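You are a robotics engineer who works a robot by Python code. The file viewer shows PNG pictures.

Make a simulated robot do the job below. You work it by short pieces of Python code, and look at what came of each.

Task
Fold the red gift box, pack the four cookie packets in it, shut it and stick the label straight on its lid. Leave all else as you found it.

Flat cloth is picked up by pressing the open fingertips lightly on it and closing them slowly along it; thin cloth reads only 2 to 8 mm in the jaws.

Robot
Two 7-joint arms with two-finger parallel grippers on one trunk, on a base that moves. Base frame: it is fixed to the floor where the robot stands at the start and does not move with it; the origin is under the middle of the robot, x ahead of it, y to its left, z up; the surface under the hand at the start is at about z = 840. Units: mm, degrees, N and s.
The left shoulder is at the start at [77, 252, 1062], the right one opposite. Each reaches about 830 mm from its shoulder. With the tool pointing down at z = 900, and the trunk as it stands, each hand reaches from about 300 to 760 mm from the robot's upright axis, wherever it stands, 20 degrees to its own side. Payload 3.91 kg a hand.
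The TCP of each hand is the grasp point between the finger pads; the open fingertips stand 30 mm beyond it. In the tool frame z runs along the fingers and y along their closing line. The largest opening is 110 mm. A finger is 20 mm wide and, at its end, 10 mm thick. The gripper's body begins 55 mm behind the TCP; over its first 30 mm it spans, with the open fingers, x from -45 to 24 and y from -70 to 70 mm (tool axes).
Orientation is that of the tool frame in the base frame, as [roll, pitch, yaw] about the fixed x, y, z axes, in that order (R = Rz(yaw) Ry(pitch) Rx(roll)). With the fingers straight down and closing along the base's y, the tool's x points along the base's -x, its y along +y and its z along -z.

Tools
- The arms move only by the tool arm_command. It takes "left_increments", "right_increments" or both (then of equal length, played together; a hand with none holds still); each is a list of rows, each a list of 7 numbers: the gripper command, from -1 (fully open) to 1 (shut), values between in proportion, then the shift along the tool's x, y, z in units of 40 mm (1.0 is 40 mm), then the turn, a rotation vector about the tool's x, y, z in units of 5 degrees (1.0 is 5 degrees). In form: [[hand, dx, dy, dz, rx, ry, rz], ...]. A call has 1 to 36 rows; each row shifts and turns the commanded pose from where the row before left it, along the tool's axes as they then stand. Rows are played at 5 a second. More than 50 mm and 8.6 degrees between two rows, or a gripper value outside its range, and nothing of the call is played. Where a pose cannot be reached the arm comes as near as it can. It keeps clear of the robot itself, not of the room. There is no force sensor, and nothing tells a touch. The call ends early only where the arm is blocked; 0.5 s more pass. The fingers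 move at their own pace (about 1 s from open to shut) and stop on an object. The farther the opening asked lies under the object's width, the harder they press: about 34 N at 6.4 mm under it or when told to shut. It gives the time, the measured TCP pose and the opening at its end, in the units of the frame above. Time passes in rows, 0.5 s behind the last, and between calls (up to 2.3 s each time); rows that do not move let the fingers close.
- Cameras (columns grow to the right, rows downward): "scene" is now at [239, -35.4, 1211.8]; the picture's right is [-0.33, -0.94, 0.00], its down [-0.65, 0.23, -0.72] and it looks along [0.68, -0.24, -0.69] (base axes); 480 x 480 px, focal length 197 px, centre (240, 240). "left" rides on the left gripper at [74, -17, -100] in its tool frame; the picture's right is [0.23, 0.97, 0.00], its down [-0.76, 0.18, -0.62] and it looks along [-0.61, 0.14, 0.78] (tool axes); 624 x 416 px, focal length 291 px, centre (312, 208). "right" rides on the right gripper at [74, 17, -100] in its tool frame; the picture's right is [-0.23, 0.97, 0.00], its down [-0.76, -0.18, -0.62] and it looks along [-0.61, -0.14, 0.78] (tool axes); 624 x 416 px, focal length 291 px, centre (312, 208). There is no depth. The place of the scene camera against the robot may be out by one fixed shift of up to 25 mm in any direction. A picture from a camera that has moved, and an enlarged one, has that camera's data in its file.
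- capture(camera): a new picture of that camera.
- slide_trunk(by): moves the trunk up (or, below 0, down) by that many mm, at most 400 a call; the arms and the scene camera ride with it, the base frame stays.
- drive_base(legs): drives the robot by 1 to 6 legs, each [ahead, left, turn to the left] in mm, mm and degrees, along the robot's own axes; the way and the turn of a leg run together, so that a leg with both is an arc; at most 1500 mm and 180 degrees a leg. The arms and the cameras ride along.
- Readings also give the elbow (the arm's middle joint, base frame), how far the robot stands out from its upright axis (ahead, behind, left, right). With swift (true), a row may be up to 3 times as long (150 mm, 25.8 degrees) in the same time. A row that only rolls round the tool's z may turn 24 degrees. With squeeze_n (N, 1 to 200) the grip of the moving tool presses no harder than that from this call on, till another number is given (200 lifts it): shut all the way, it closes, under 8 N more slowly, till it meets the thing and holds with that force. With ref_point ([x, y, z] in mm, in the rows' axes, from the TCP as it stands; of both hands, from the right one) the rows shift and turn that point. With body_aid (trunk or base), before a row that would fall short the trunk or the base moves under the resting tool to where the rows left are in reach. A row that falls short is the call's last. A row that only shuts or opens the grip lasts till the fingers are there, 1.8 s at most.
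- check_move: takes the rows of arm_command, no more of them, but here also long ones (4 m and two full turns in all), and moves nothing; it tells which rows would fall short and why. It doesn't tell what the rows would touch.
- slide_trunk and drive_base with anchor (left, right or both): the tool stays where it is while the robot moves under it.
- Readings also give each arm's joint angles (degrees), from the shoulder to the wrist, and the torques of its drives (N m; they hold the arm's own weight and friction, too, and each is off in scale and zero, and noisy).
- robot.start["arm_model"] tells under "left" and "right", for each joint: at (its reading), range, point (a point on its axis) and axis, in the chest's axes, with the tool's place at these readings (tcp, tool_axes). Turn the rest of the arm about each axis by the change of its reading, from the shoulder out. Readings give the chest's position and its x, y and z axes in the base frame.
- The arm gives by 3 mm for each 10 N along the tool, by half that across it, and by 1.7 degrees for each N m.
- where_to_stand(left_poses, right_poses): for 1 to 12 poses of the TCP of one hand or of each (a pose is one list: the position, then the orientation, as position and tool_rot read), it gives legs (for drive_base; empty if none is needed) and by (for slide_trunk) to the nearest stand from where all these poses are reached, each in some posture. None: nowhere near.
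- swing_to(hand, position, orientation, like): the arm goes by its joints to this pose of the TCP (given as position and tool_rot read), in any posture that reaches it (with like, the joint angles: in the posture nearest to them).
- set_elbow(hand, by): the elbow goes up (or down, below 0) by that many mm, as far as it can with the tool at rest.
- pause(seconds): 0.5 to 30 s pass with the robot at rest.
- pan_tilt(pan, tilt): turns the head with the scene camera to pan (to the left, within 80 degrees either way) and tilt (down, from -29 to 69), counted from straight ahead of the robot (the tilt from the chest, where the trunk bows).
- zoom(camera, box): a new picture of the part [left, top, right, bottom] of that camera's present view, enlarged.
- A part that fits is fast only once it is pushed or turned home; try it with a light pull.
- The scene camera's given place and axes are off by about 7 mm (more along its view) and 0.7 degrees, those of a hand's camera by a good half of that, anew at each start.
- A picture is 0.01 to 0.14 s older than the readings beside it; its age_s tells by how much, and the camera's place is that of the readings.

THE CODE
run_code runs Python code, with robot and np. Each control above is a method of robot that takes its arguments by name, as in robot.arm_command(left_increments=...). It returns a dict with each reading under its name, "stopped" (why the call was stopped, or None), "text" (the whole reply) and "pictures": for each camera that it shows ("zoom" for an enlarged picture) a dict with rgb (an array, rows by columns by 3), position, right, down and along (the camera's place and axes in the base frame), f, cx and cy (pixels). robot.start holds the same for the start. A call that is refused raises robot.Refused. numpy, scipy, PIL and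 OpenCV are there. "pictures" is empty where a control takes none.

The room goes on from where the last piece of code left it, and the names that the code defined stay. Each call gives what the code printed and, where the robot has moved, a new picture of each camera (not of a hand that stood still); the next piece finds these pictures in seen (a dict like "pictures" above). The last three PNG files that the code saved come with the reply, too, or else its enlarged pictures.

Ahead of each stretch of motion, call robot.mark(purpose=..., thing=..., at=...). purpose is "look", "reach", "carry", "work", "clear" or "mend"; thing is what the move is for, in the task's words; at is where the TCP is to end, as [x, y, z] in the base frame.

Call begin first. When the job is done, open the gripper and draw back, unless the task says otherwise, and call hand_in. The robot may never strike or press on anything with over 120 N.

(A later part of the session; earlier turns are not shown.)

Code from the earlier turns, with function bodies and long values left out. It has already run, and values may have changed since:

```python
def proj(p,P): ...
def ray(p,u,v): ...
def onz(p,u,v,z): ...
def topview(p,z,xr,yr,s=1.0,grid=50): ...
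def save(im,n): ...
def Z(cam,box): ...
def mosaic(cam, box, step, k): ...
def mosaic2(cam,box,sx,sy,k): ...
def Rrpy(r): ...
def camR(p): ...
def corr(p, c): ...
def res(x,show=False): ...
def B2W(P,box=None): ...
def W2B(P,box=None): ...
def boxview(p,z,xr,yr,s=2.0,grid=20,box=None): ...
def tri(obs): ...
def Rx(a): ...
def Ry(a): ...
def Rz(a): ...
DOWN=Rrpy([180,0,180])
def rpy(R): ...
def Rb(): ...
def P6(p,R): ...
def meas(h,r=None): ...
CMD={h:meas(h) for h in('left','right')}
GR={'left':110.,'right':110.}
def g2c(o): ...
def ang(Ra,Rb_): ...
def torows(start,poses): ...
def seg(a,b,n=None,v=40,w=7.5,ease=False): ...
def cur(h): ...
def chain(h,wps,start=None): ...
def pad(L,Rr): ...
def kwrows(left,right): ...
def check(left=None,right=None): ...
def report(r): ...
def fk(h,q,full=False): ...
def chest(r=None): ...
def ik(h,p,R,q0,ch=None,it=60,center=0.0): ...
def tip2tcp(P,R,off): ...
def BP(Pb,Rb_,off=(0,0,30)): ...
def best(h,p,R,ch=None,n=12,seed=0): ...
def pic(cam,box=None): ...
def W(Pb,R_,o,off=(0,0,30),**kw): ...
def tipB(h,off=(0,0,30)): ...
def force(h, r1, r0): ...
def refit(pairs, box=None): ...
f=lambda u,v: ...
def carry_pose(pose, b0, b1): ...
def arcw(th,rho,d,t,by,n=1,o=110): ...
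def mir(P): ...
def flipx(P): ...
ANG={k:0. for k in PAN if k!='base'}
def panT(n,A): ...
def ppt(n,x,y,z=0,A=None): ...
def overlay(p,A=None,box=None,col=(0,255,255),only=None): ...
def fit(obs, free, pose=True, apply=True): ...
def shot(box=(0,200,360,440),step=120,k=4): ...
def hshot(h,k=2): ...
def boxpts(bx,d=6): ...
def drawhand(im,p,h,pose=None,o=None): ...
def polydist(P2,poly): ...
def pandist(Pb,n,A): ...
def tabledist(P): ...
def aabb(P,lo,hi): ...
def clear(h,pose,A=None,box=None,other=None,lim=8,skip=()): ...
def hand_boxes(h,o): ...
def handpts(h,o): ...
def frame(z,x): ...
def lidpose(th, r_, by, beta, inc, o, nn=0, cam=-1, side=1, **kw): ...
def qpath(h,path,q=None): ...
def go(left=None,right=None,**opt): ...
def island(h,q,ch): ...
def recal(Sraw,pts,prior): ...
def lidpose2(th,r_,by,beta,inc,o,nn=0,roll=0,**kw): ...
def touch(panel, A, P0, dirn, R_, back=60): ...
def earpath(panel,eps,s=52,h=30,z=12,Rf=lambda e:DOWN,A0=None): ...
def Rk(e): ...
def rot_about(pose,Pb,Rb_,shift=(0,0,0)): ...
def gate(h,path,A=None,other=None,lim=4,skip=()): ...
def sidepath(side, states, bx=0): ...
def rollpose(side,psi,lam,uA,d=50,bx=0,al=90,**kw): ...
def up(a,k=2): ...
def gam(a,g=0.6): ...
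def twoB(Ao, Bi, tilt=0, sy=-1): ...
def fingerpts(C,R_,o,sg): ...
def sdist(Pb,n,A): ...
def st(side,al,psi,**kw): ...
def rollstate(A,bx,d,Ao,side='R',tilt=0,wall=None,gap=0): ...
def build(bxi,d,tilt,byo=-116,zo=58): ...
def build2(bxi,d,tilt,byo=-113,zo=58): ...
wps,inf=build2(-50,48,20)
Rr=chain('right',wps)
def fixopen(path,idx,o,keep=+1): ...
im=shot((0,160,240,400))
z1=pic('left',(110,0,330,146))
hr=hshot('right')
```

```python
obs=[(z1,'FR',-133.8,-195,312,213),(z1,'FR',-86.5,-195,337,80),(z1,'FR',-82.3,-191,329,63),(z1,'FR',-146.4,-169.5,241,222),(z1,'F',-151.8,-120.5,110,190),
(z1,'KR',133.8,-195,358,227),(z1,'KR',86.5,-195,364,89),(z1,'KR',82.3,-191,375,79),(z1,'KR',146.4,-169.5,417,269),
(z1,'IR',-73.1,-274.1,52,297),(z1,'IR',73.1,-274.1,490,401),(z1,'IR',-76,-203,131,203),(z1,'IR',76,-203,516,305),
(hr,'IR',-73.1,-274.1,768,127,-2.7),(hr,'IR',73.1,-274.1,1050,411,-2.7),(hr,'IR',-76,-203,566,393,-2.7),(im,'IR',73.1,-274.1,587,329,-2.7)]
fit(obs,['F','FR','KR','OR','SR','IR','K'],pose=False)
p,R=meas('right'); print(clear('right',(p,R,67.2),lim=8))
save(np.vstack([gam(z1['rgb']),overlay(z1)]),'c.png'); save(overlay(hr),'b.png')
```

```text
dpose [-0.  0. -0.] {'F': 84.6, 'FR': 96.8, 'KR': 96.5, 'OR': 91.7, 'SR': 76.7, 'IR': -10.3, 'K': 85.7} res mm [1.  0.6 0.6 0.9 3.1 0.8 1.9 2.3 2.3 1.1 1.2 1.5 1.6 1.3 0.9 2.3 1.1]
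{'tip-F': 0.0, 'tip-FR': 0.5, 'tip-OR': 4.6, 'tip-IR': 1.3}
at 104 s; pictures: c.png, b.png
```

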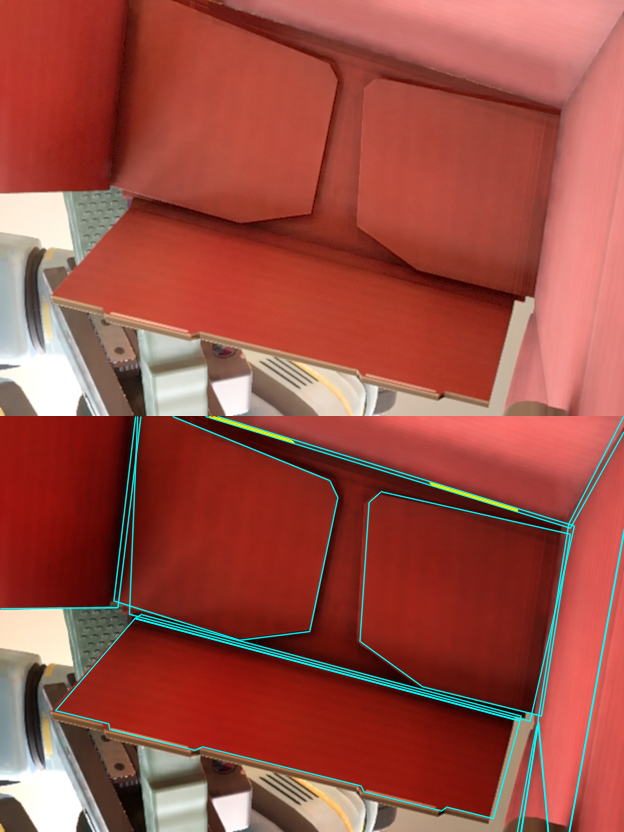

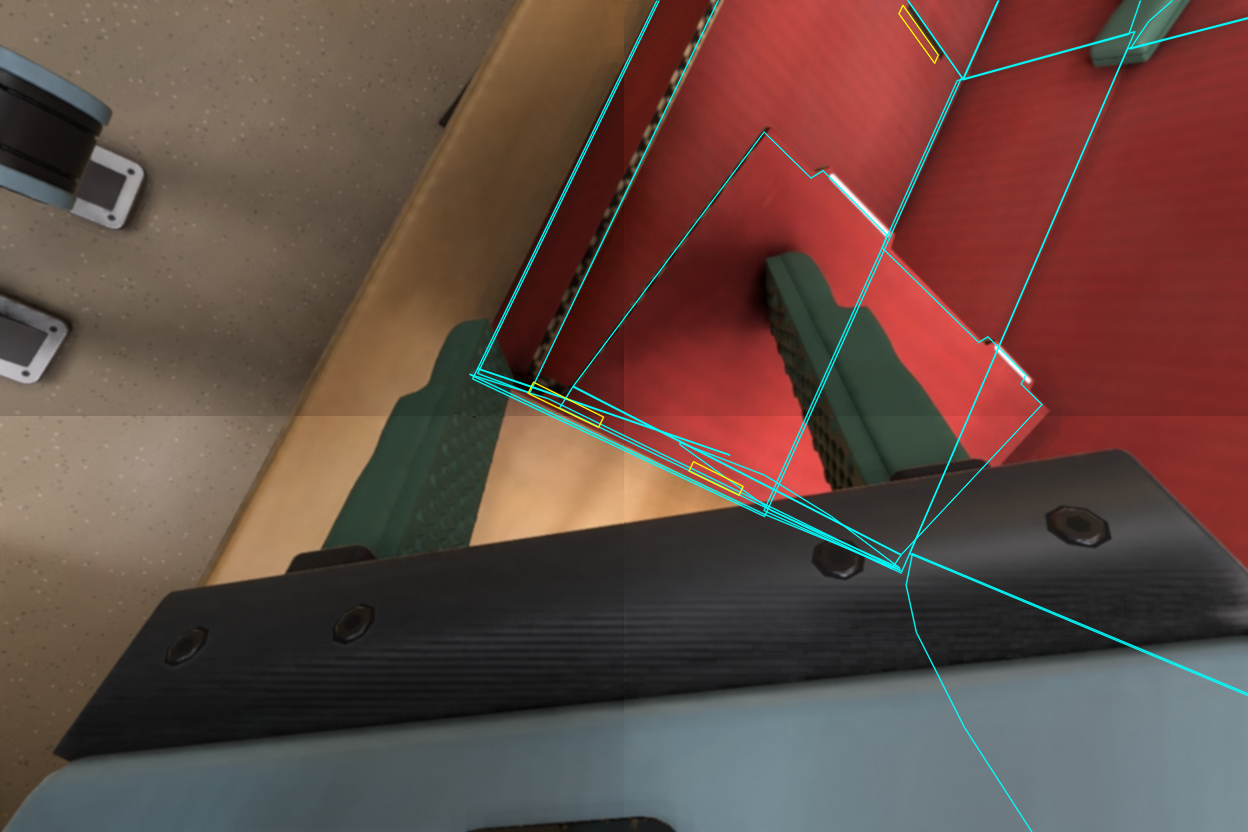

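```python
A0=st('R',91.7,67)
pB=W2B(p+R@np.array([0,0,30.])); R_=Rb().T@R
P=fingerpts(pB,R_,67.2,1); Rr_,t=panT('IR',A0); Ql=(P-t)@Rr_; h=-(Ql[:,2]+2.7); i=h.argmin(); print('contact',Ql[i].round(1),P[i].round(1),h.min())
d0=-Ql[i,1]-203
specs=[(st('R',88,82,F=88,FR=88,KR=88),-47,d0,(-88,-113,54),'F',18),
       (st('R',87,95,F=88,FR=87,KR=87),-45,d0,(-88,-113,51),'F',15),
       (st('R',87,108,F=88,FR=87,KR=87),-44,d0,(-88,-115,47),'F',12)]
wps=[]
for A,bx,dd,Ao,wall,t in specs:
    C,R_,o,Ao2,Bi=rollstate(A,bx,dd,Ao,wall=wall,tilt=t); w_=W(C,R_,o,v=12); wps.append(w_)
    print('Ao',Ao2.round(1),'Bi',Bi.round(1),'o',round(o,1),'y',R_[:,1].round(2),'z',R_[:,2].round(2),clear('right',w_,A,other=(*CMD['left'],3),lim=10))
Rr=chain('right',wps); print(len(Rr),[round(x[2],1) for x in Rr]); print(qpath('right',Rr)); r=check(None,Rr)
```

```text
contact [ -44.5 -241.7   -0. ] [-44.5 -80.8  91. ] -2.680553618475878
Ao [ -88.9 -113.    54. ] Bi [-47.  -80.7  87.8] o 62.9 y [0.67 0.51 0.54] z [ 0.22  0.56 -0.8 ] {'tip-F': 0.0, 'tip-FR': 1.0, 'tip-OR': 3.1, 'tip-IR': 0.0, 'fing-OR': 9.3}
Ao [ -88.6 -113.    51. ] Bi [-45.  -79.   79.6] o 62.3 y [0.7  0.55 0.46] z [ 0.19  0.48 -0.86] {'tip-F': 0.0, 'tip-FR': 1.0, 'tip-OR': 3.1, 'tip-IR': 0.0, 'fing-OR': 7.1}
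Ao [ -87. -115.   47.] Bi [-44.  -78.7  70.1] o 60.9 y [0.71 0.6  0.38] z [ 0.15  0.4  -0.9 ] {'tip-F': 0.5, 'tip-FR': 0.2, 'tip-OR': 0.9, 'tip-IR': 0.0, 'fing-F': 8.5, 'fing-FR': 9.0, 'fing-OR': 5.0}
3 [np.float64(62.9), np.float64(62.3), np.float64(60.9)]
(array([117.,   9., -79., 113.,  75., -80., 151.]), [(0, 16), (0, 17), (0, 20)])
every row is in reach
at 104 s; pictures: scene
```

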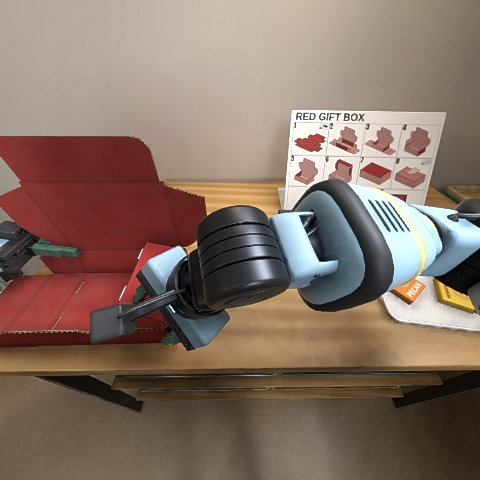

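```python
wps=[(w_[0],w_[1],w_[2],dict(n=2)) for w_ in wps]
Rr=chain('right',wps); fixopen(Rr,range(len(Rr)),62.3)
robot.mark(purpose='work',thing='right inner wall of the red gift box',at=[float(x) for x in Rr[-1][0]])
r=go(None,Rr)
ANG.update(specs[-1][0])
im=shot((0,160,240,400)); save(overlay(im),'a.png')
z1=pic('left',(110,0,330,146)); hr=hshot('right'); save(overlay(hr),'b.png'); save(np.vstack([gam(z1['rgb']),overlay(z1)]),'c.png')
```

```text
left B [ 84.6 134.9  76.7] meas-cmd [-1.4  1.5 -0.4] rot [-0.1 -0.  -0.2] open 2.8 q [74.7, 48.8, -22.2, 69.0, 129.8, -95.3, -76.4]
right B [ -72.1 -109.7   86. ] meas-cmd [-1.6 -0.4  0.5] rot [ 0.4 -0.2  0.1] open 62.3 q [121.8, 9.3, -82.9, 113.2, 77.7, -75.5, 152.7]
t 106.1 stopped None chest [60.2, -299.8, 1073.9]
at 106 s; pictures: scene, right, a.png, b.png, c.png
```

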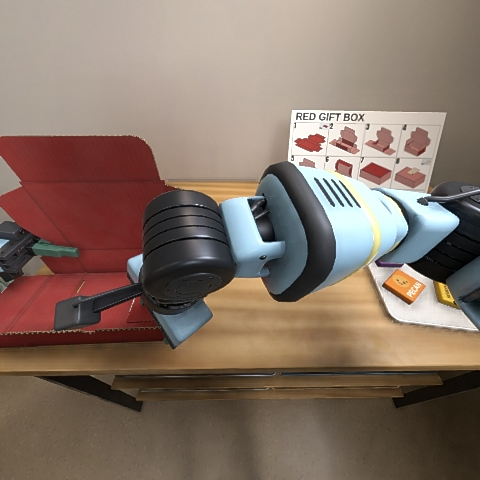

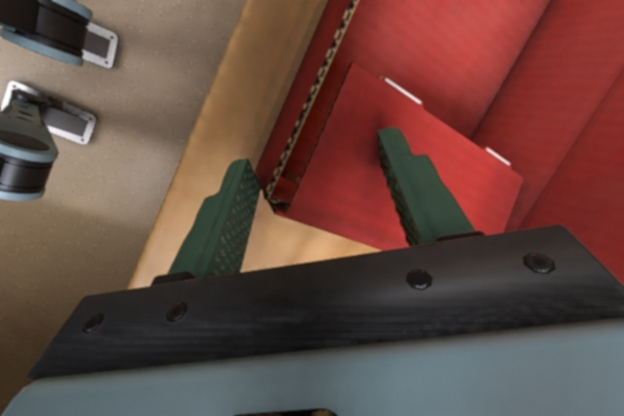

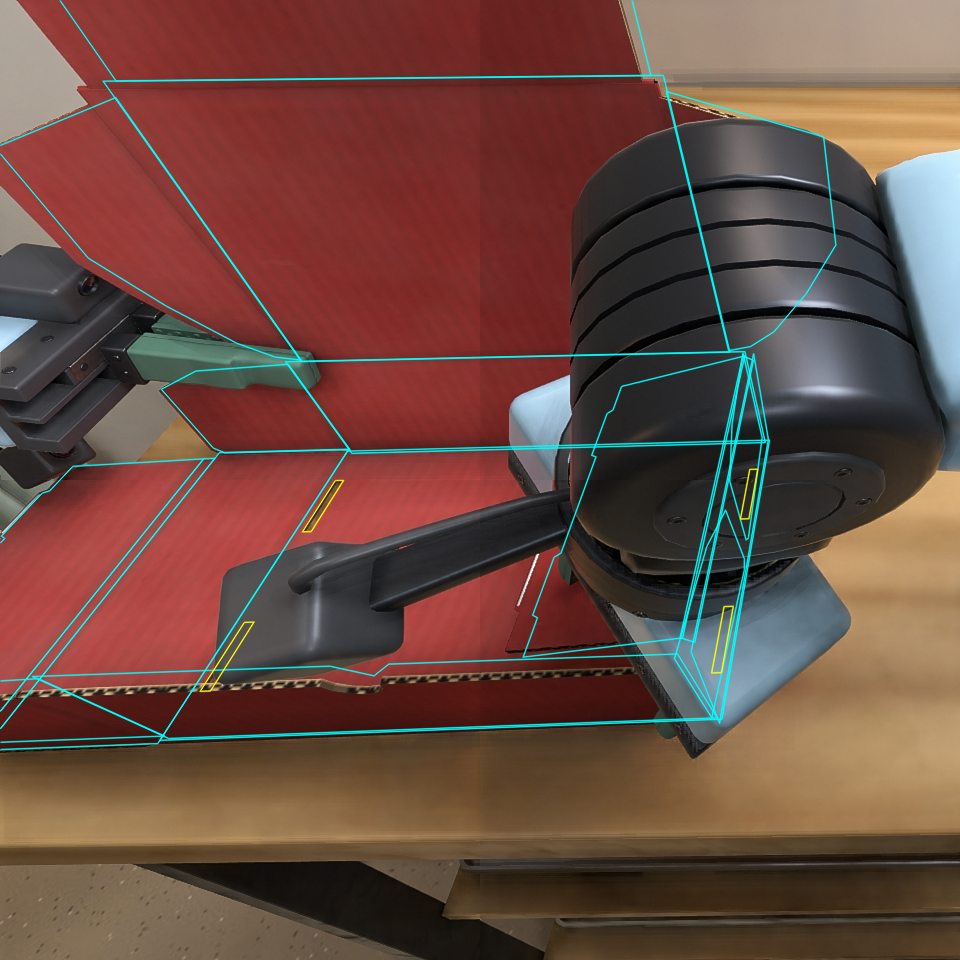

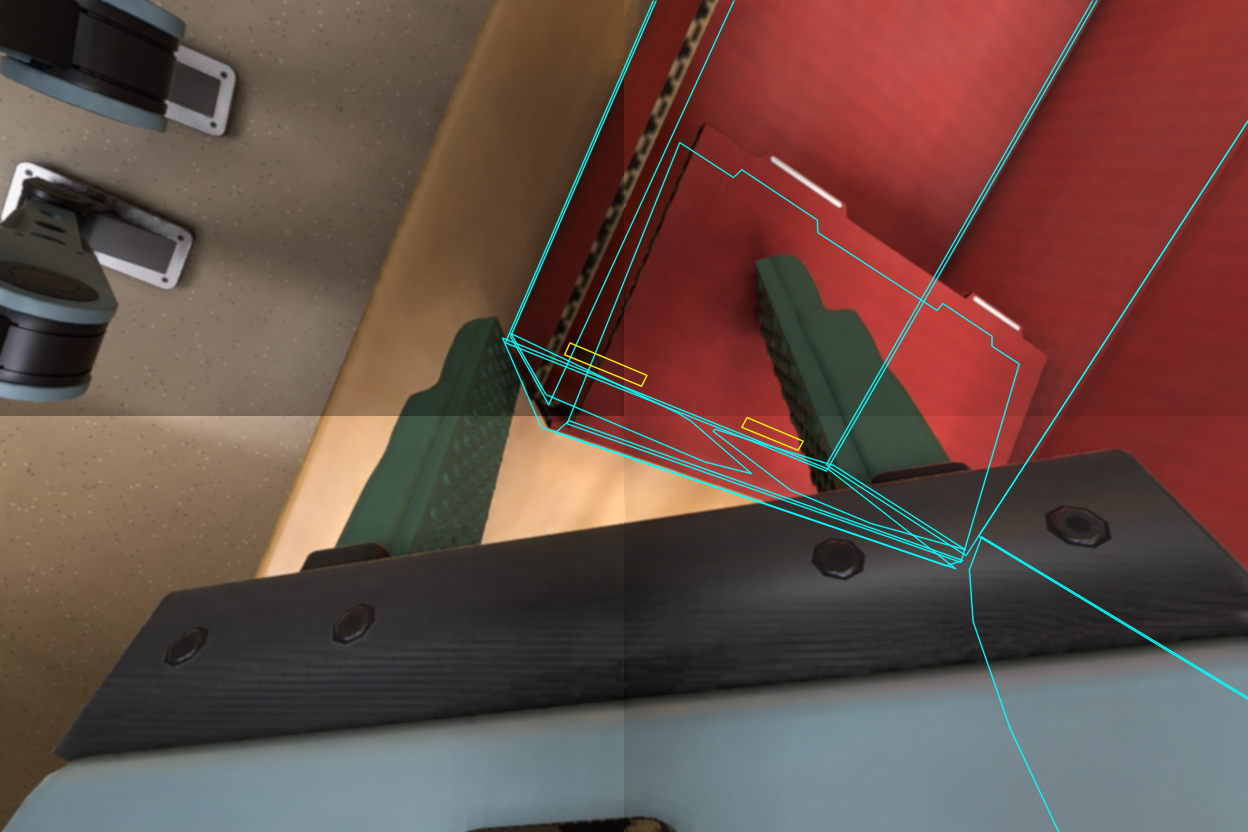

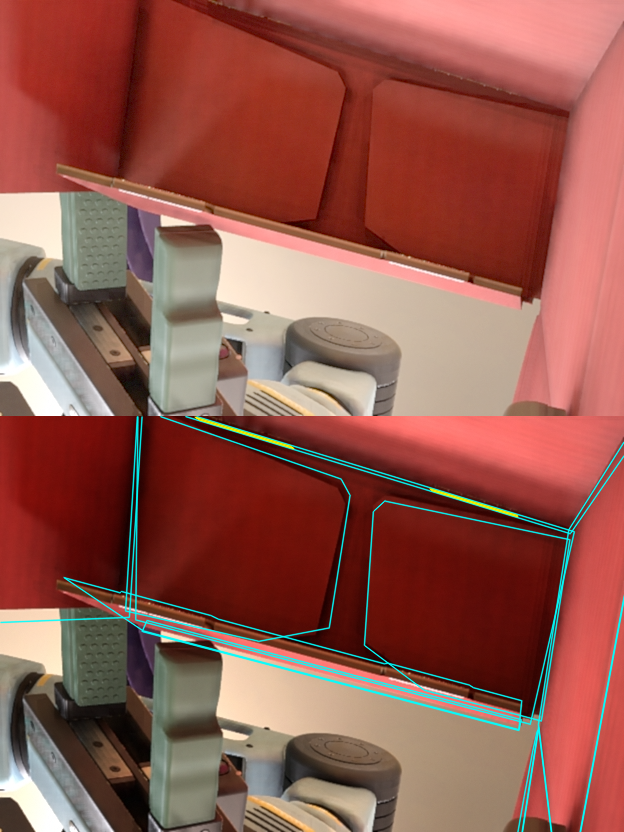

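```python
obs=[(z1,'FR',-133.8,-195,316,219),(z1,'FR',-86.5,-195,344,84),(z1,'FR',-82.3,-191,337,69),(z1,'KR',133.8,-195,365,230),(z1,'KR',86.5,-195,372,91),(z1,'KR',82.3,-191,383,81),
(z1,'IR',-73.1,-274.1,58,165),(z1,'IR',73.1,-274.1,520,286),(z1,'IR',76,-203,521,308,-2.7),
(hr,'IR',-73.1,-274.1,706,124,-2.7),(hr,'IR',73.1,-274.1,1046,352,-2.7),(hr,'IR',-76,-203,574,424,-2.7),(im,'IR',-73.1,-274.1,507,650,-2.7),(hr,'F',-151.8,-120.5,538,392,-1.3)]
fit(obs,['F','FR','KR','OR','SR','IR','K'],pose=False)
specs=[(st('R',88,108,F=84,FR=88,KR=88),-44,40,(-90,-135,50),None,10),
       (st('R',88,110,F=84,FR=88,KR=88),-44,40,(-72,-141,52),None,6),
       (st('R',89,118,F=84,FR=89,KR=89),-43,41,(-50,-130,50),'OR',2),
       (st('R',90,138,F=84,FR=90,KR=90),-42,44,(-42,-126,38),'OR',0),
       (st('R',90,158,F=84,FR=90,KR=90),-42,48,(-42,-126,27),'OR',0)]
wps=[]
for A,bx,dd,Ao,wall,t in specs:
    C,R_,o,Ao2,Bi=rollstate(A,bx,dd,Ao,wall=wall,tilt=t); w_=W(C,R_,o,v=12); wps.append(w_)
    print('Ao',Ao2.round(1),'Bi',Bi.round(1),'o',round(o,1),'y',R_[:,1].round(2),'z',R_[:,2].round(2),clear('right',w_,A,other=(*CMD['left'],3),lim=10))
wps+= [W((-42,-116,22),DOWN,18,n=1),W((-42,-120,21),DOWN,8,n=1)]
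Rr=chain('right',wps); print(len(Rr),[round(float(x[2]),1) for x in Rr]); print(qpath('right',Rr)); r=check(None,Rr)
```

```text
dpose [0. 0. 0.] {'F': 85.8, 'FR': 93.1, 'KR': 89.5, 'OR': 87.9, 'SR': 98.9, 'IR': 2.7, 'K': 86.1} res mm [0.8 0.4 0.7 1.2 0.8 0.6 1.2 2.2 0.8 2.  2.1 3.4 1.  1.5]
Ao [ -90. -135.   50.] Bi [-44.  -77.5  69. ] o 76.1 y [0.6  0.76 0.25] z [ 0.02  0.3  -0.95] {'tip-IR': 0.0}
Ao [ -72. -141.   52.] Bi [-44.  -79.6  67. ] o 69.2 y [0.4  0.89 0.22] z [-0.01  0.24 -0.97] {'tip-IR': 0.0}
Ao [ -50.  -126.9   50.1] Bi [-43.  -81.   59.6] o 47.4 y [0.15 0.97 0.2 ] z [-0.    0.2  -0.98] {'tip-FR': 3.3, 'tip-OR': 0.0, 'tip-SR': 5.4, 'tip-IR': 0.0, 'fing-FR': 9.5, 'fing-OR': 5.0, 'fing-SR': 5.4}
Ao [ -42.  -124.7   38. ] Bi [-42.  -86.3  43.3] o 38.7 y [0.   0.99 0.14] z [ 0.    0.14 -0.99] {'tip-FR': 3.0, 'tip-OR': 0.0, 'tip-IR': 0.0, 'fing-FR': 6.4, 'fing-OR': 3.4, 'fing-SR': 6.1}
Ao [ -42.  -124.7   27. ] Bi [-42.  -96.9  29.1] o 27.8 y [0.   1.   0.07] z [ 0.    0.07 -1.  ] {'tip-FR': 3.0, 'tip-OR': 0.0, 'tip-IR': 0.0, 'fing-FR': 4.8, 'fing-OR': 1.8, 'fing-SR': 5.0, 'fing-IR': 7.6}
13 [69.2, 76.1, 72.6, 69.2, 61.9, 54.6, 47.4, 43.0, 38.7, 33.3, 27.8, 18.0, 8.0]
(array([129.,  -1., -93.,  92.,  96., -87.,  93.]), [(0, 27), (0, 30), (0, 29), (0, 29), (0, 28), (0, 27), (0, 26), (0, 25), (0, 24), (0, 24), (0, 23), (0, 21), (0, 22)])
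every row is in reach
at 106 s; pictures: scene
```

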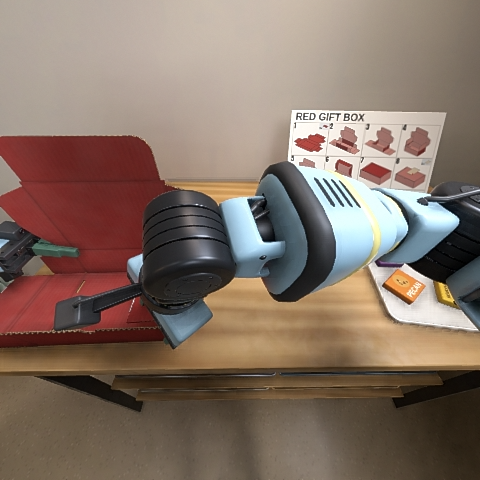

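```python
robot.mark(purpose='work',thing='right inner wall of the red gift box',at=[float(x) for x in Rr[-3][0]])
r=go(None,Rr[:-2])
ANG.update(specs[-1][0]); ANG.update(SR=88,IR=70)
im=shot((0,160,240,400)); save(overlay(im),'a.png')
z1=pic('left',(110,0,330,146)); hr=hshot('right'); save(overlay(hr),'b.png'); save(np.vstack([gam(z1['rgb']),overlay(z1)]),'c.png')
```

```text
left B [ 84.4 134.2  77.9] meas-cmd [-1.6  0.8  0.8] rot [ 0.1 -0.1 -0.1] open 2.8 q [74.6, 48.7, -22.3, 68.7, 129.7, -95.4, -76.8]
right B [ -41.7 -113.3   60.2] meas-cmd [ 0.3 -0.2  2.3] rot [0.1 0.1 0.1] open 27.0 q [123.9, 0.1, -87.3, 92.9, 91.8, -88.4, 93.0]
t 108.8 stopped None chest [60.2, -300.9, 1075.1]
at 109 s; pictures: scene, right, a.png, b.png, c.png
```

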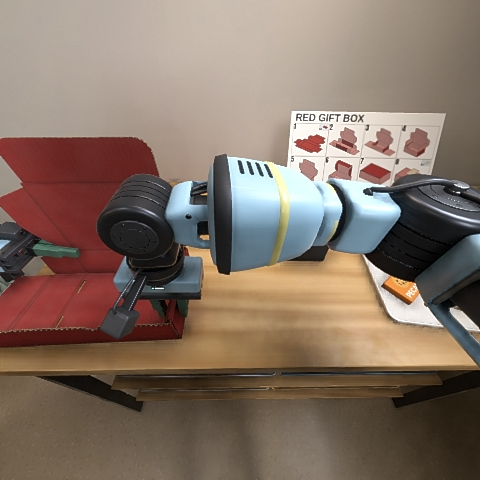

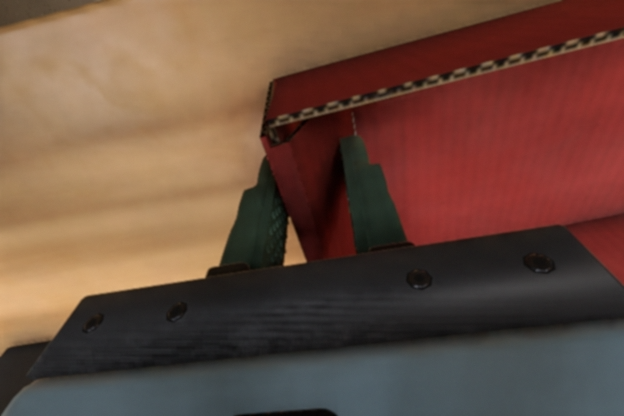

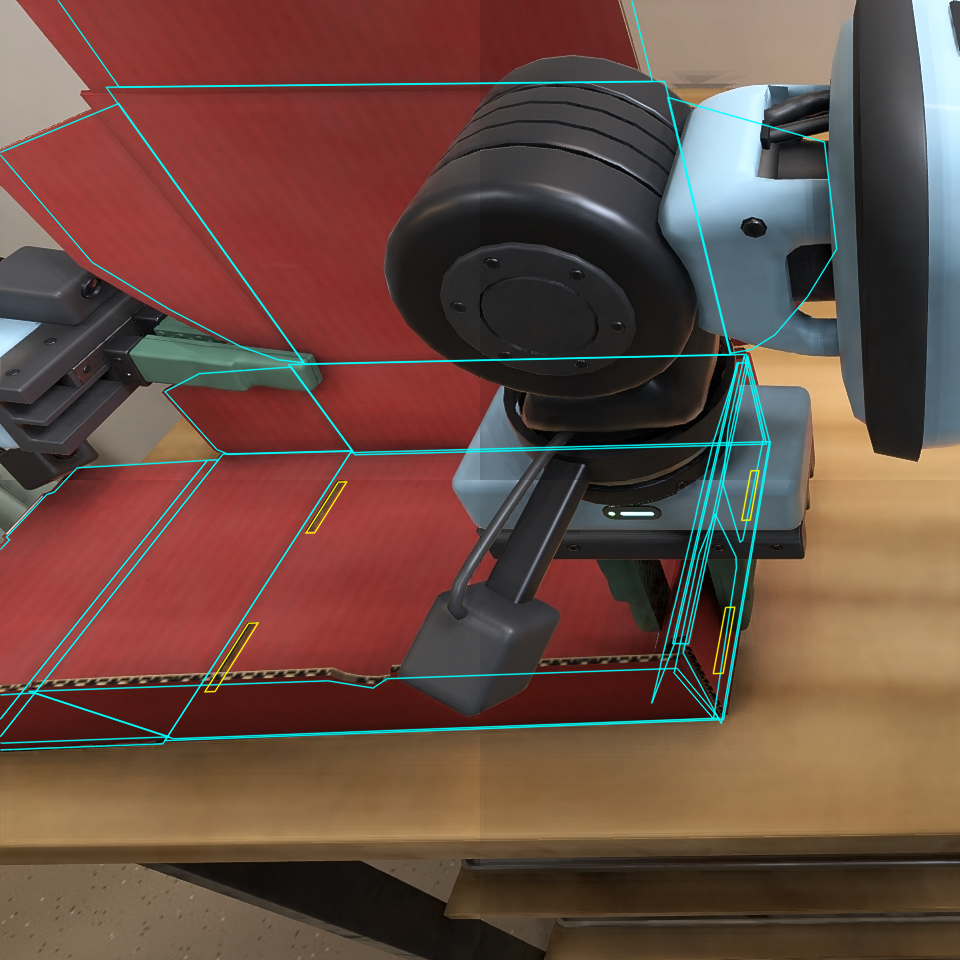

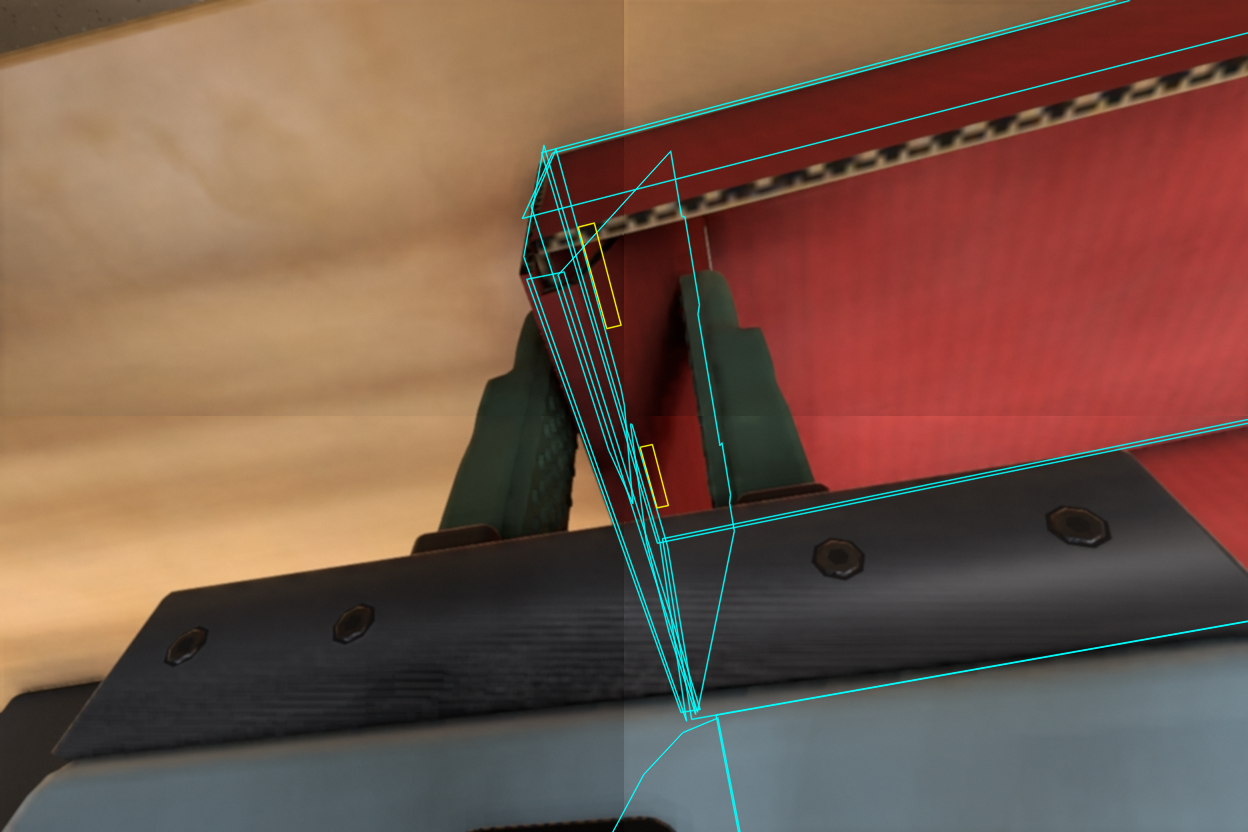

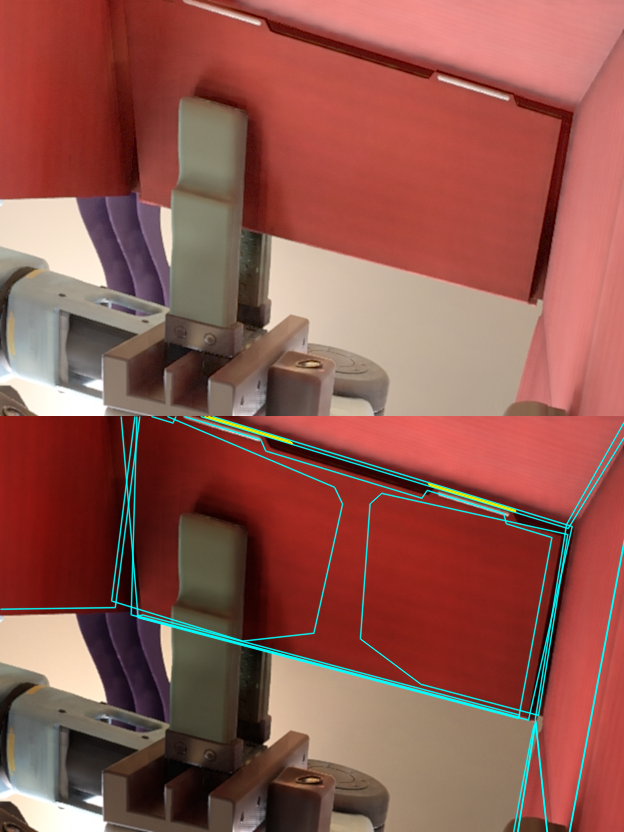

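```python
Rr=chain('right',[W((-42,-116.5,24),DOWN,19,n=1),W((-42,-119.5,22),DOWN,11,n=1),W((-42,-120.5,21),DOWN,6,n=1)])
Rr+= [Rr[-1]]
robot.mark(purpose='work',thing='right inner wall of the red gift box, tabs into slots',at=[float(x) for x in Rr[-1][0]])
r=go(None,Rr)
ANG.update(OR=90,SR=90,IR=90,F=90,K=89,FR=90,KR=90)
z1=pic('left',(150,0,330,120)); hr=hshot('right'); save(overlay(hr),'b.png'); save(np.vstack([gam(z1['rgb']),overlay(z1)]),'c.png')
z3=pic('right',(230,60,380,260)); save(gam(z3['rgb']),'a.png')
```

```text
left B [ 85.4 133.1  77.1] meas-cmd [-0.6 -0.3 -0. ] rot [-0.2  0.  -0.4] open 2.8 q [74.3, 48.7, -22.3, 69.0, 129.8, -95.1, -76.6]
right B [ -42.  -117.1   58.1] meas-cmd [-0.   3.4  7.1] rot [ 1.6 -0.2  0.1] open 21.7 q [124.3, -0.6, -88.1, 92.1, 92.1, -90.2, 92.9]
t 109.7 stopped None chest [59.9, -300.6, 1075.2]
at 110 s; pictures: scene, right, b.png, c.png, a.png
```

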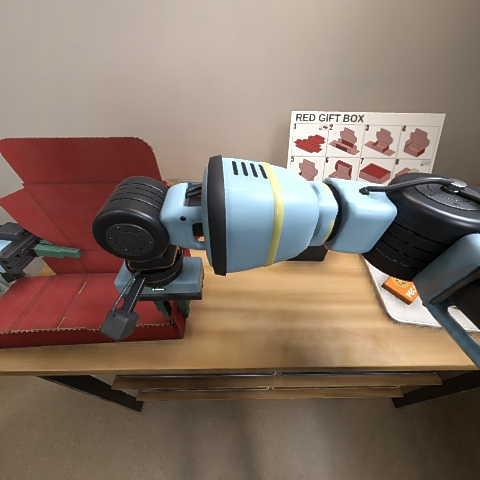

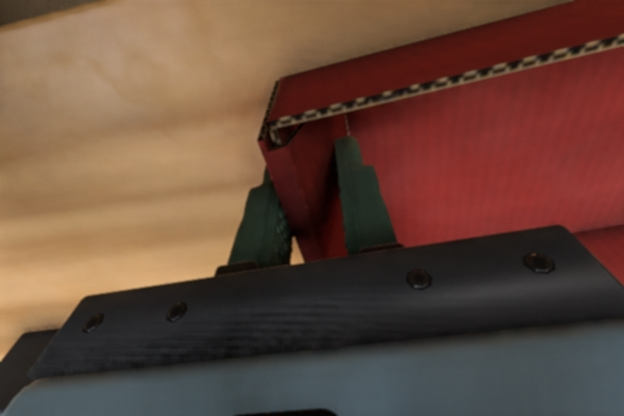

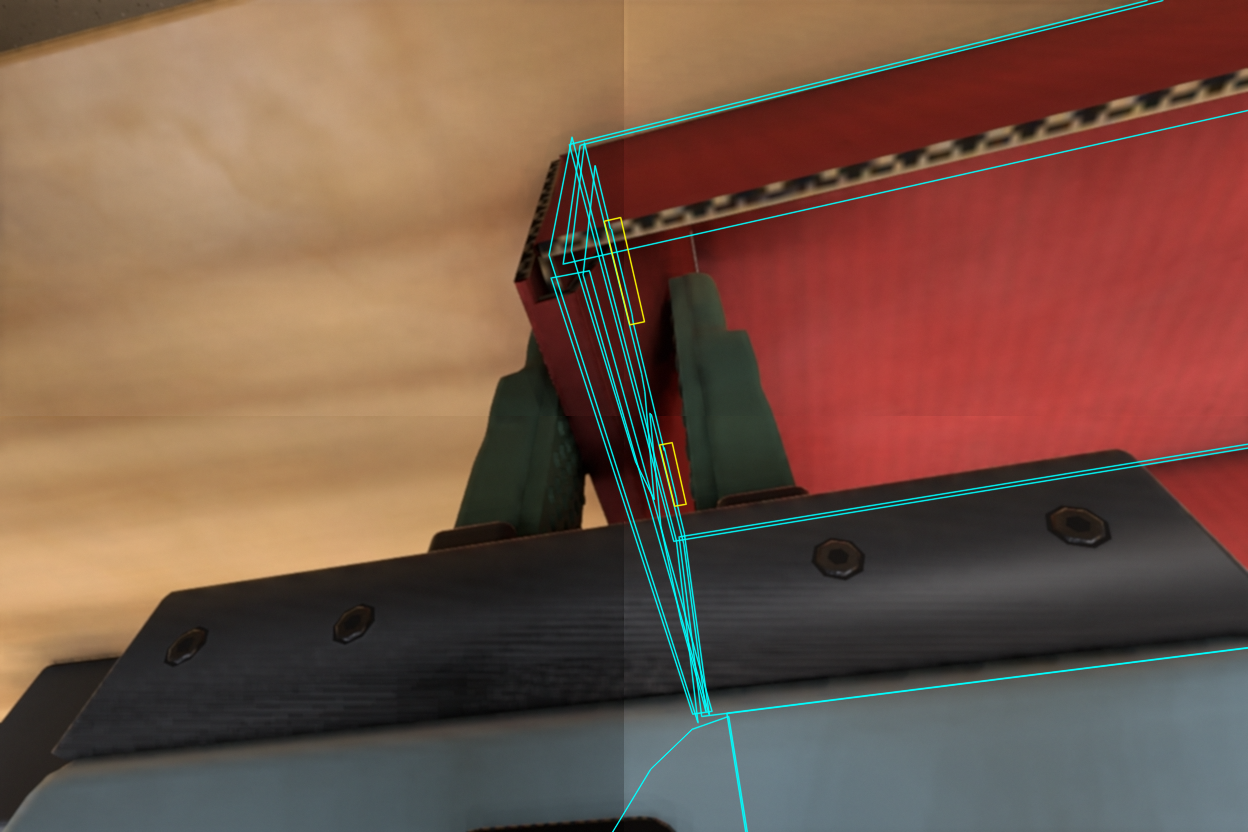

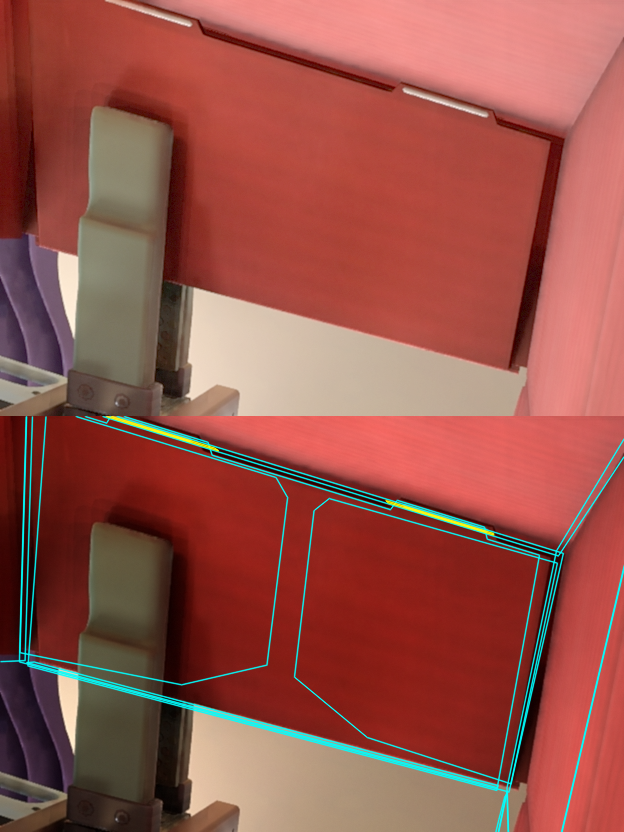

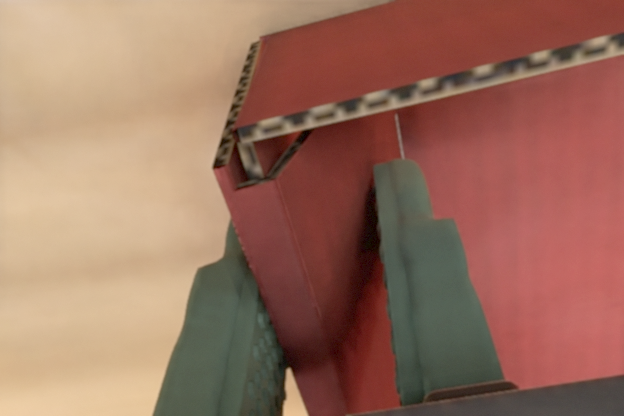

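```python
Rr=chain('right',[W((-42,-118,28),Rx(1)@DOWN,4,n=1),W((-42,-118.5,30),Rx(4)@DOWN,4,n=1),W((-42,-119.5,30),Rx(5)@DOWN,4,n=1)])
Rr+= [Rr[-1]]
robot.mark(purpose='work',thing='right inner wall of the red gift box, tabs into slots',at=[float(x) for x in Rr[-1][0]])
r=go(None,Rr)
z1=pic('left',(150,0,330,120)); save(np.vstack([gam(z1['rgb']),overlay(z1)]),'c.png')
z3=pic('right',(230,60,380,260)); save(np.vstack([gam(z3['rgb']),overlay(z3)]),'a.png')
```

```text
left B [ 85.7 132.7  75.7] meas-cmd [-0.3 -0.7 -1.4] rot [-0.   0.1 -0.1] open 2.8 q [74.5, 48.7, -22.3, 68.8, 129.8, -95.4, -76.6]
right B [ -43.  -120.8   60.1] meas-cmd [-1.   1.3  0.2] rot [ 0.7 -0.2 -0. ] open 14.0 q [123.2, 2.3, -86.7, 95.5, 90.9, -87.6, 93.6]
t 110.8 stopped None chest [60.3, -301.0, 1075.1]
at 111 s; pictures: scene, right, c.png, a.png
```

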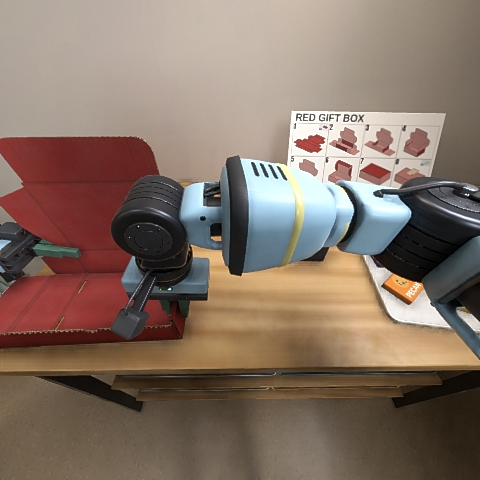

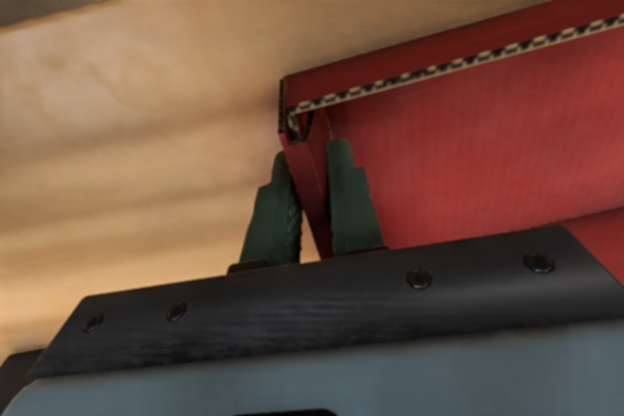

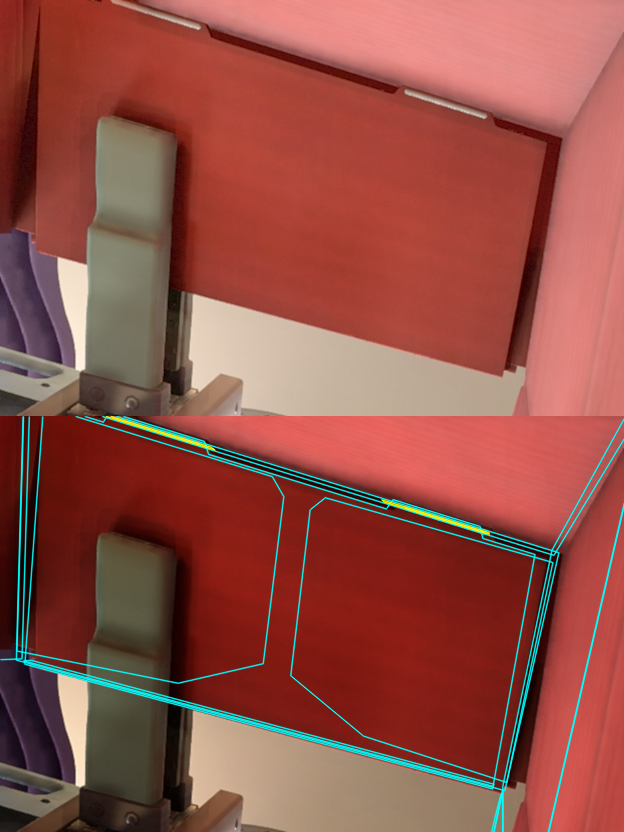

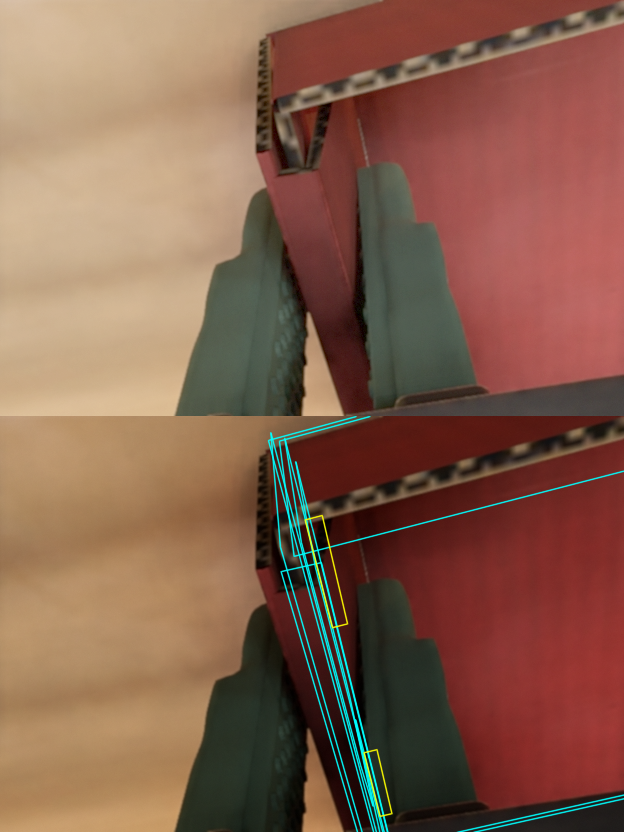

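```python
Rr=chain('right',[W((-42,-119.5,30),Rx(2)@DOWN,4,n=1),W((-42,-120.3,30),Rx(-1)@DOWN,4,n=1)])
Rr+= [Rr[-1]]
robot.mark(purpose='work',thing='right inner wall of the red gift box, tabs into slots',at=[float(x) for x in Rr[-1][0]])
r=go(None,Rr)
z1=pic('left',(150,0,330,120)); save(np.vstack([gam(z1['rgb']),overlay(z1)]),'c.png')
z3=pic('right',(230,60,380,260)); save(np.vstack([gam(z3['rgb']),overlay(z3)]),'a.png')
```

```text
left B [ 85.5 132.6  75.7] meas-cmd [-0.5 -0.8 -1.4] rot [-0.1  0.  -0.2] open 2.8 q [74.6, 48.7, -22.2, 68.9, 129.8, -95.4, -76.5]
right B [ -43.4 -118.7   61.5] meas-cmd [-1.4  1.1  1.5] rot [ 1.1 -0.2 -0. ] open 13.4 q [125.7, -1.2, -88.6, 91.5, 93.5, -91.1, 93.1]
t 111.8 stopped None chest [60.1, -300.7, 1074.8]
at 112 s; pictures: scene, right, c.png, a.png
```

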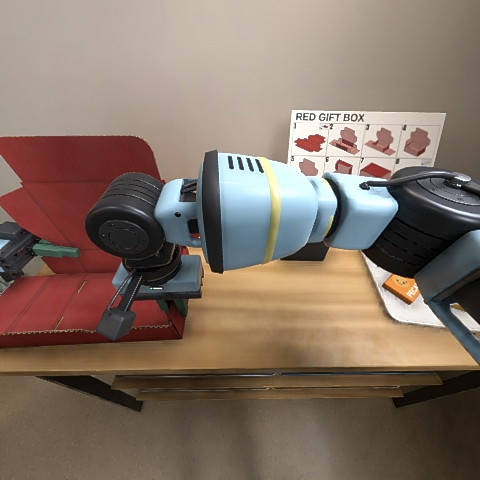

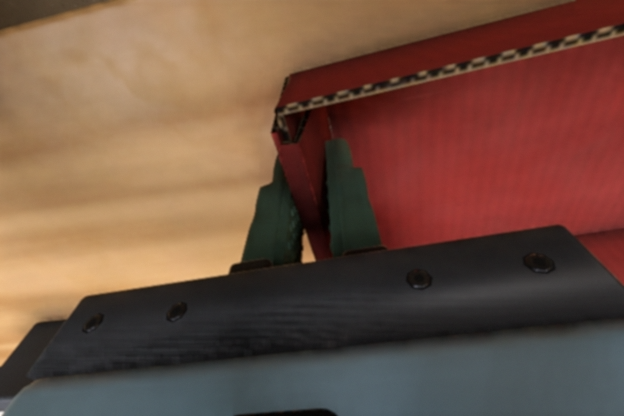

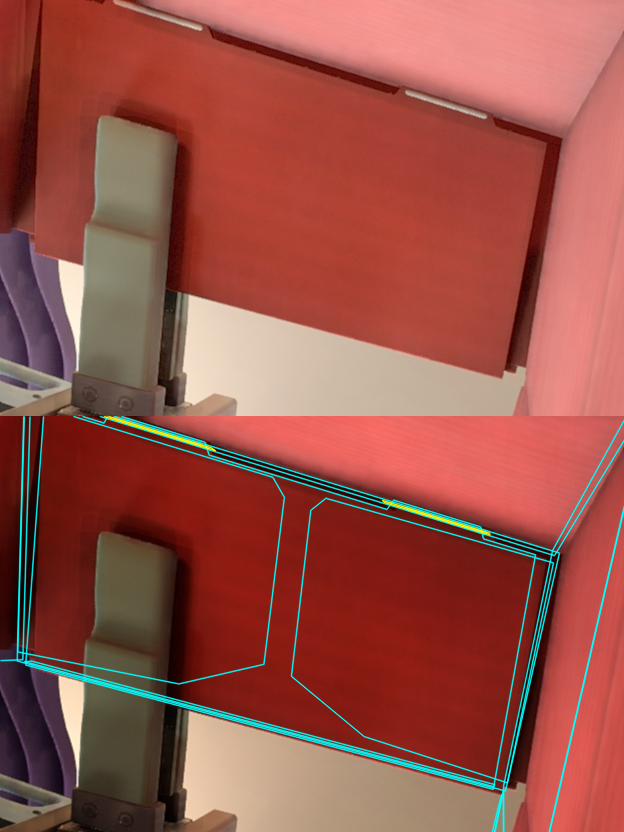

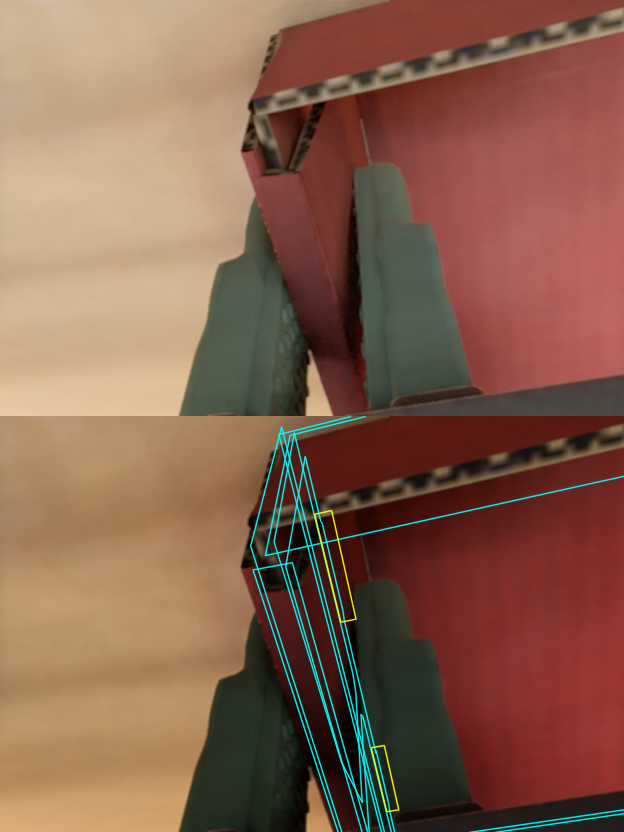

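```python
Rr=chain('right',[W((-41,-117.5,29),DOWN,22,n=1),W((-38,-116.5,14),DOWN,23,n=1),W((-36,-117,5.5),DOWN,22,n=1),W((-36,-119.5,6),DOWN,12,n=1),W((-36,-121.5,7),Rx(0.5)@DOWN,0,n=1)])
Rr+= [Rr[-1]]*2
robot.mark(purpose='work',thing='right inner wall of the red gift box, tabs into slots',at=[float(x) for x in Rr[-1][0]])
r=go(None,Rr)
z1=pic('left',(150,0,330,120)); save(np.vstack([gam(z1['rgb']),overlay(z1)]),'c.png')
z3=pic('right',(230,60,380,260)); save(np.vstack([gam(z3['rgb']),overlay(z3)]),'a.png')
```

```text
left B [ 85.7 134.1  77.3] meas-cmd [-0.3  0.7  0.2] rot [ 0.1 -0.  -0.3] open 2.8 q [74.7, 48.8, -22.3, 68.9, 129.7, -95.4, -76.5]
right B [ -38.2 -120.7   41.3] meas-cmd [-2.2  1.   4.3] rot [-0.2 -0.2  0.1] open 8.8 q [123.5, -0.8, -89.9, 91.2, 91.3, -89.7, 92.2]
t 113.5 stopped None chest [59.7, -301.7, 1073.8]
at 114 s; pictures: scene, right, c.png, a.png
```

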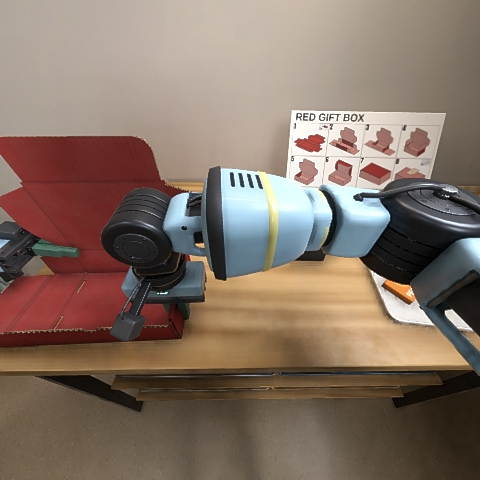

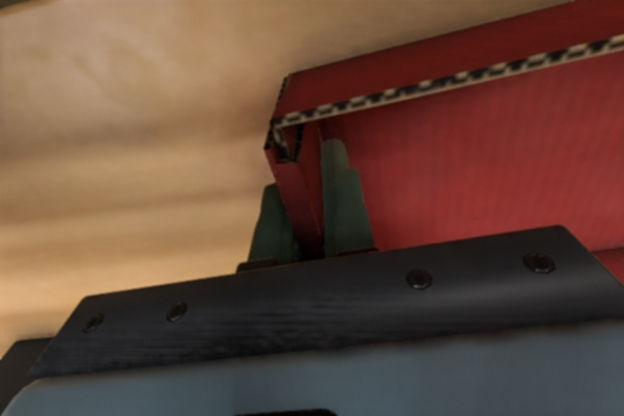

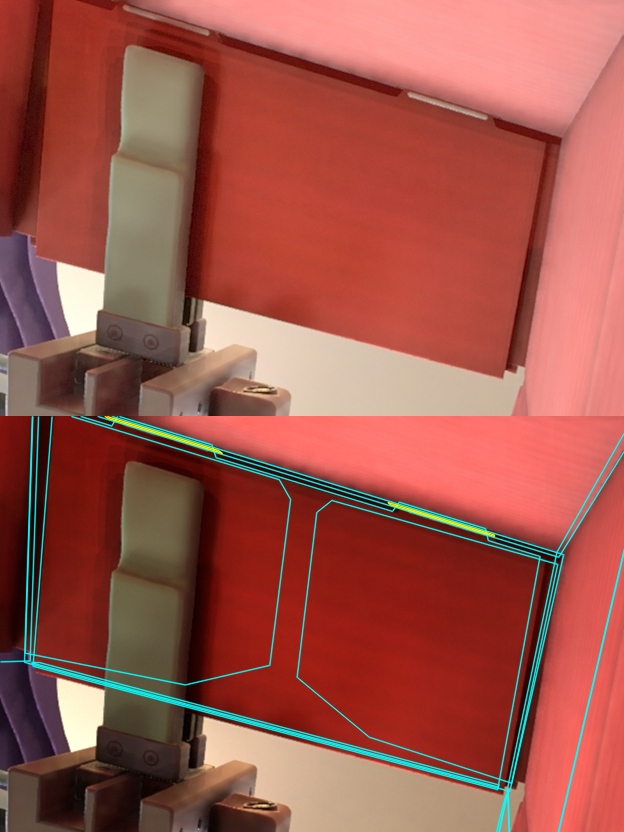

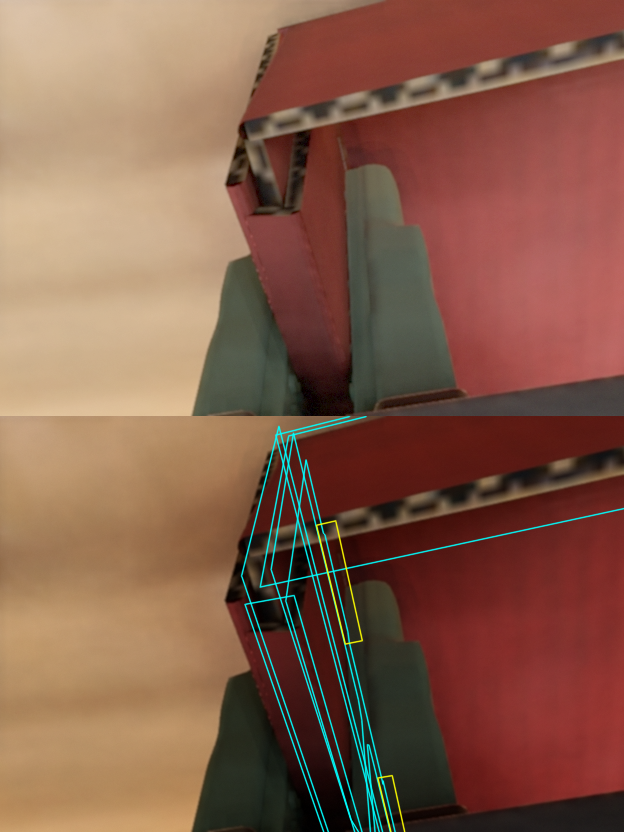

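```python
za=pic('right',(290,110,365,160)); zb=pic('left',(255,15,330,65)); zc=pic('left',(170,0,245,50)); zd=pic('right',(250,105,340,165))
save(np.vstack([np.hstack([gam(za['rgb'],.5),gam(zd['rgb'],.5)]),np.hstack([gam(zb['rgb']),gam(zc['rgb'])])]),'a.png')
im=shot((0,160,240,400)); save(overlay(im),'b.png')
```

```text
at 114 s; pictures: a.png, b.png
```

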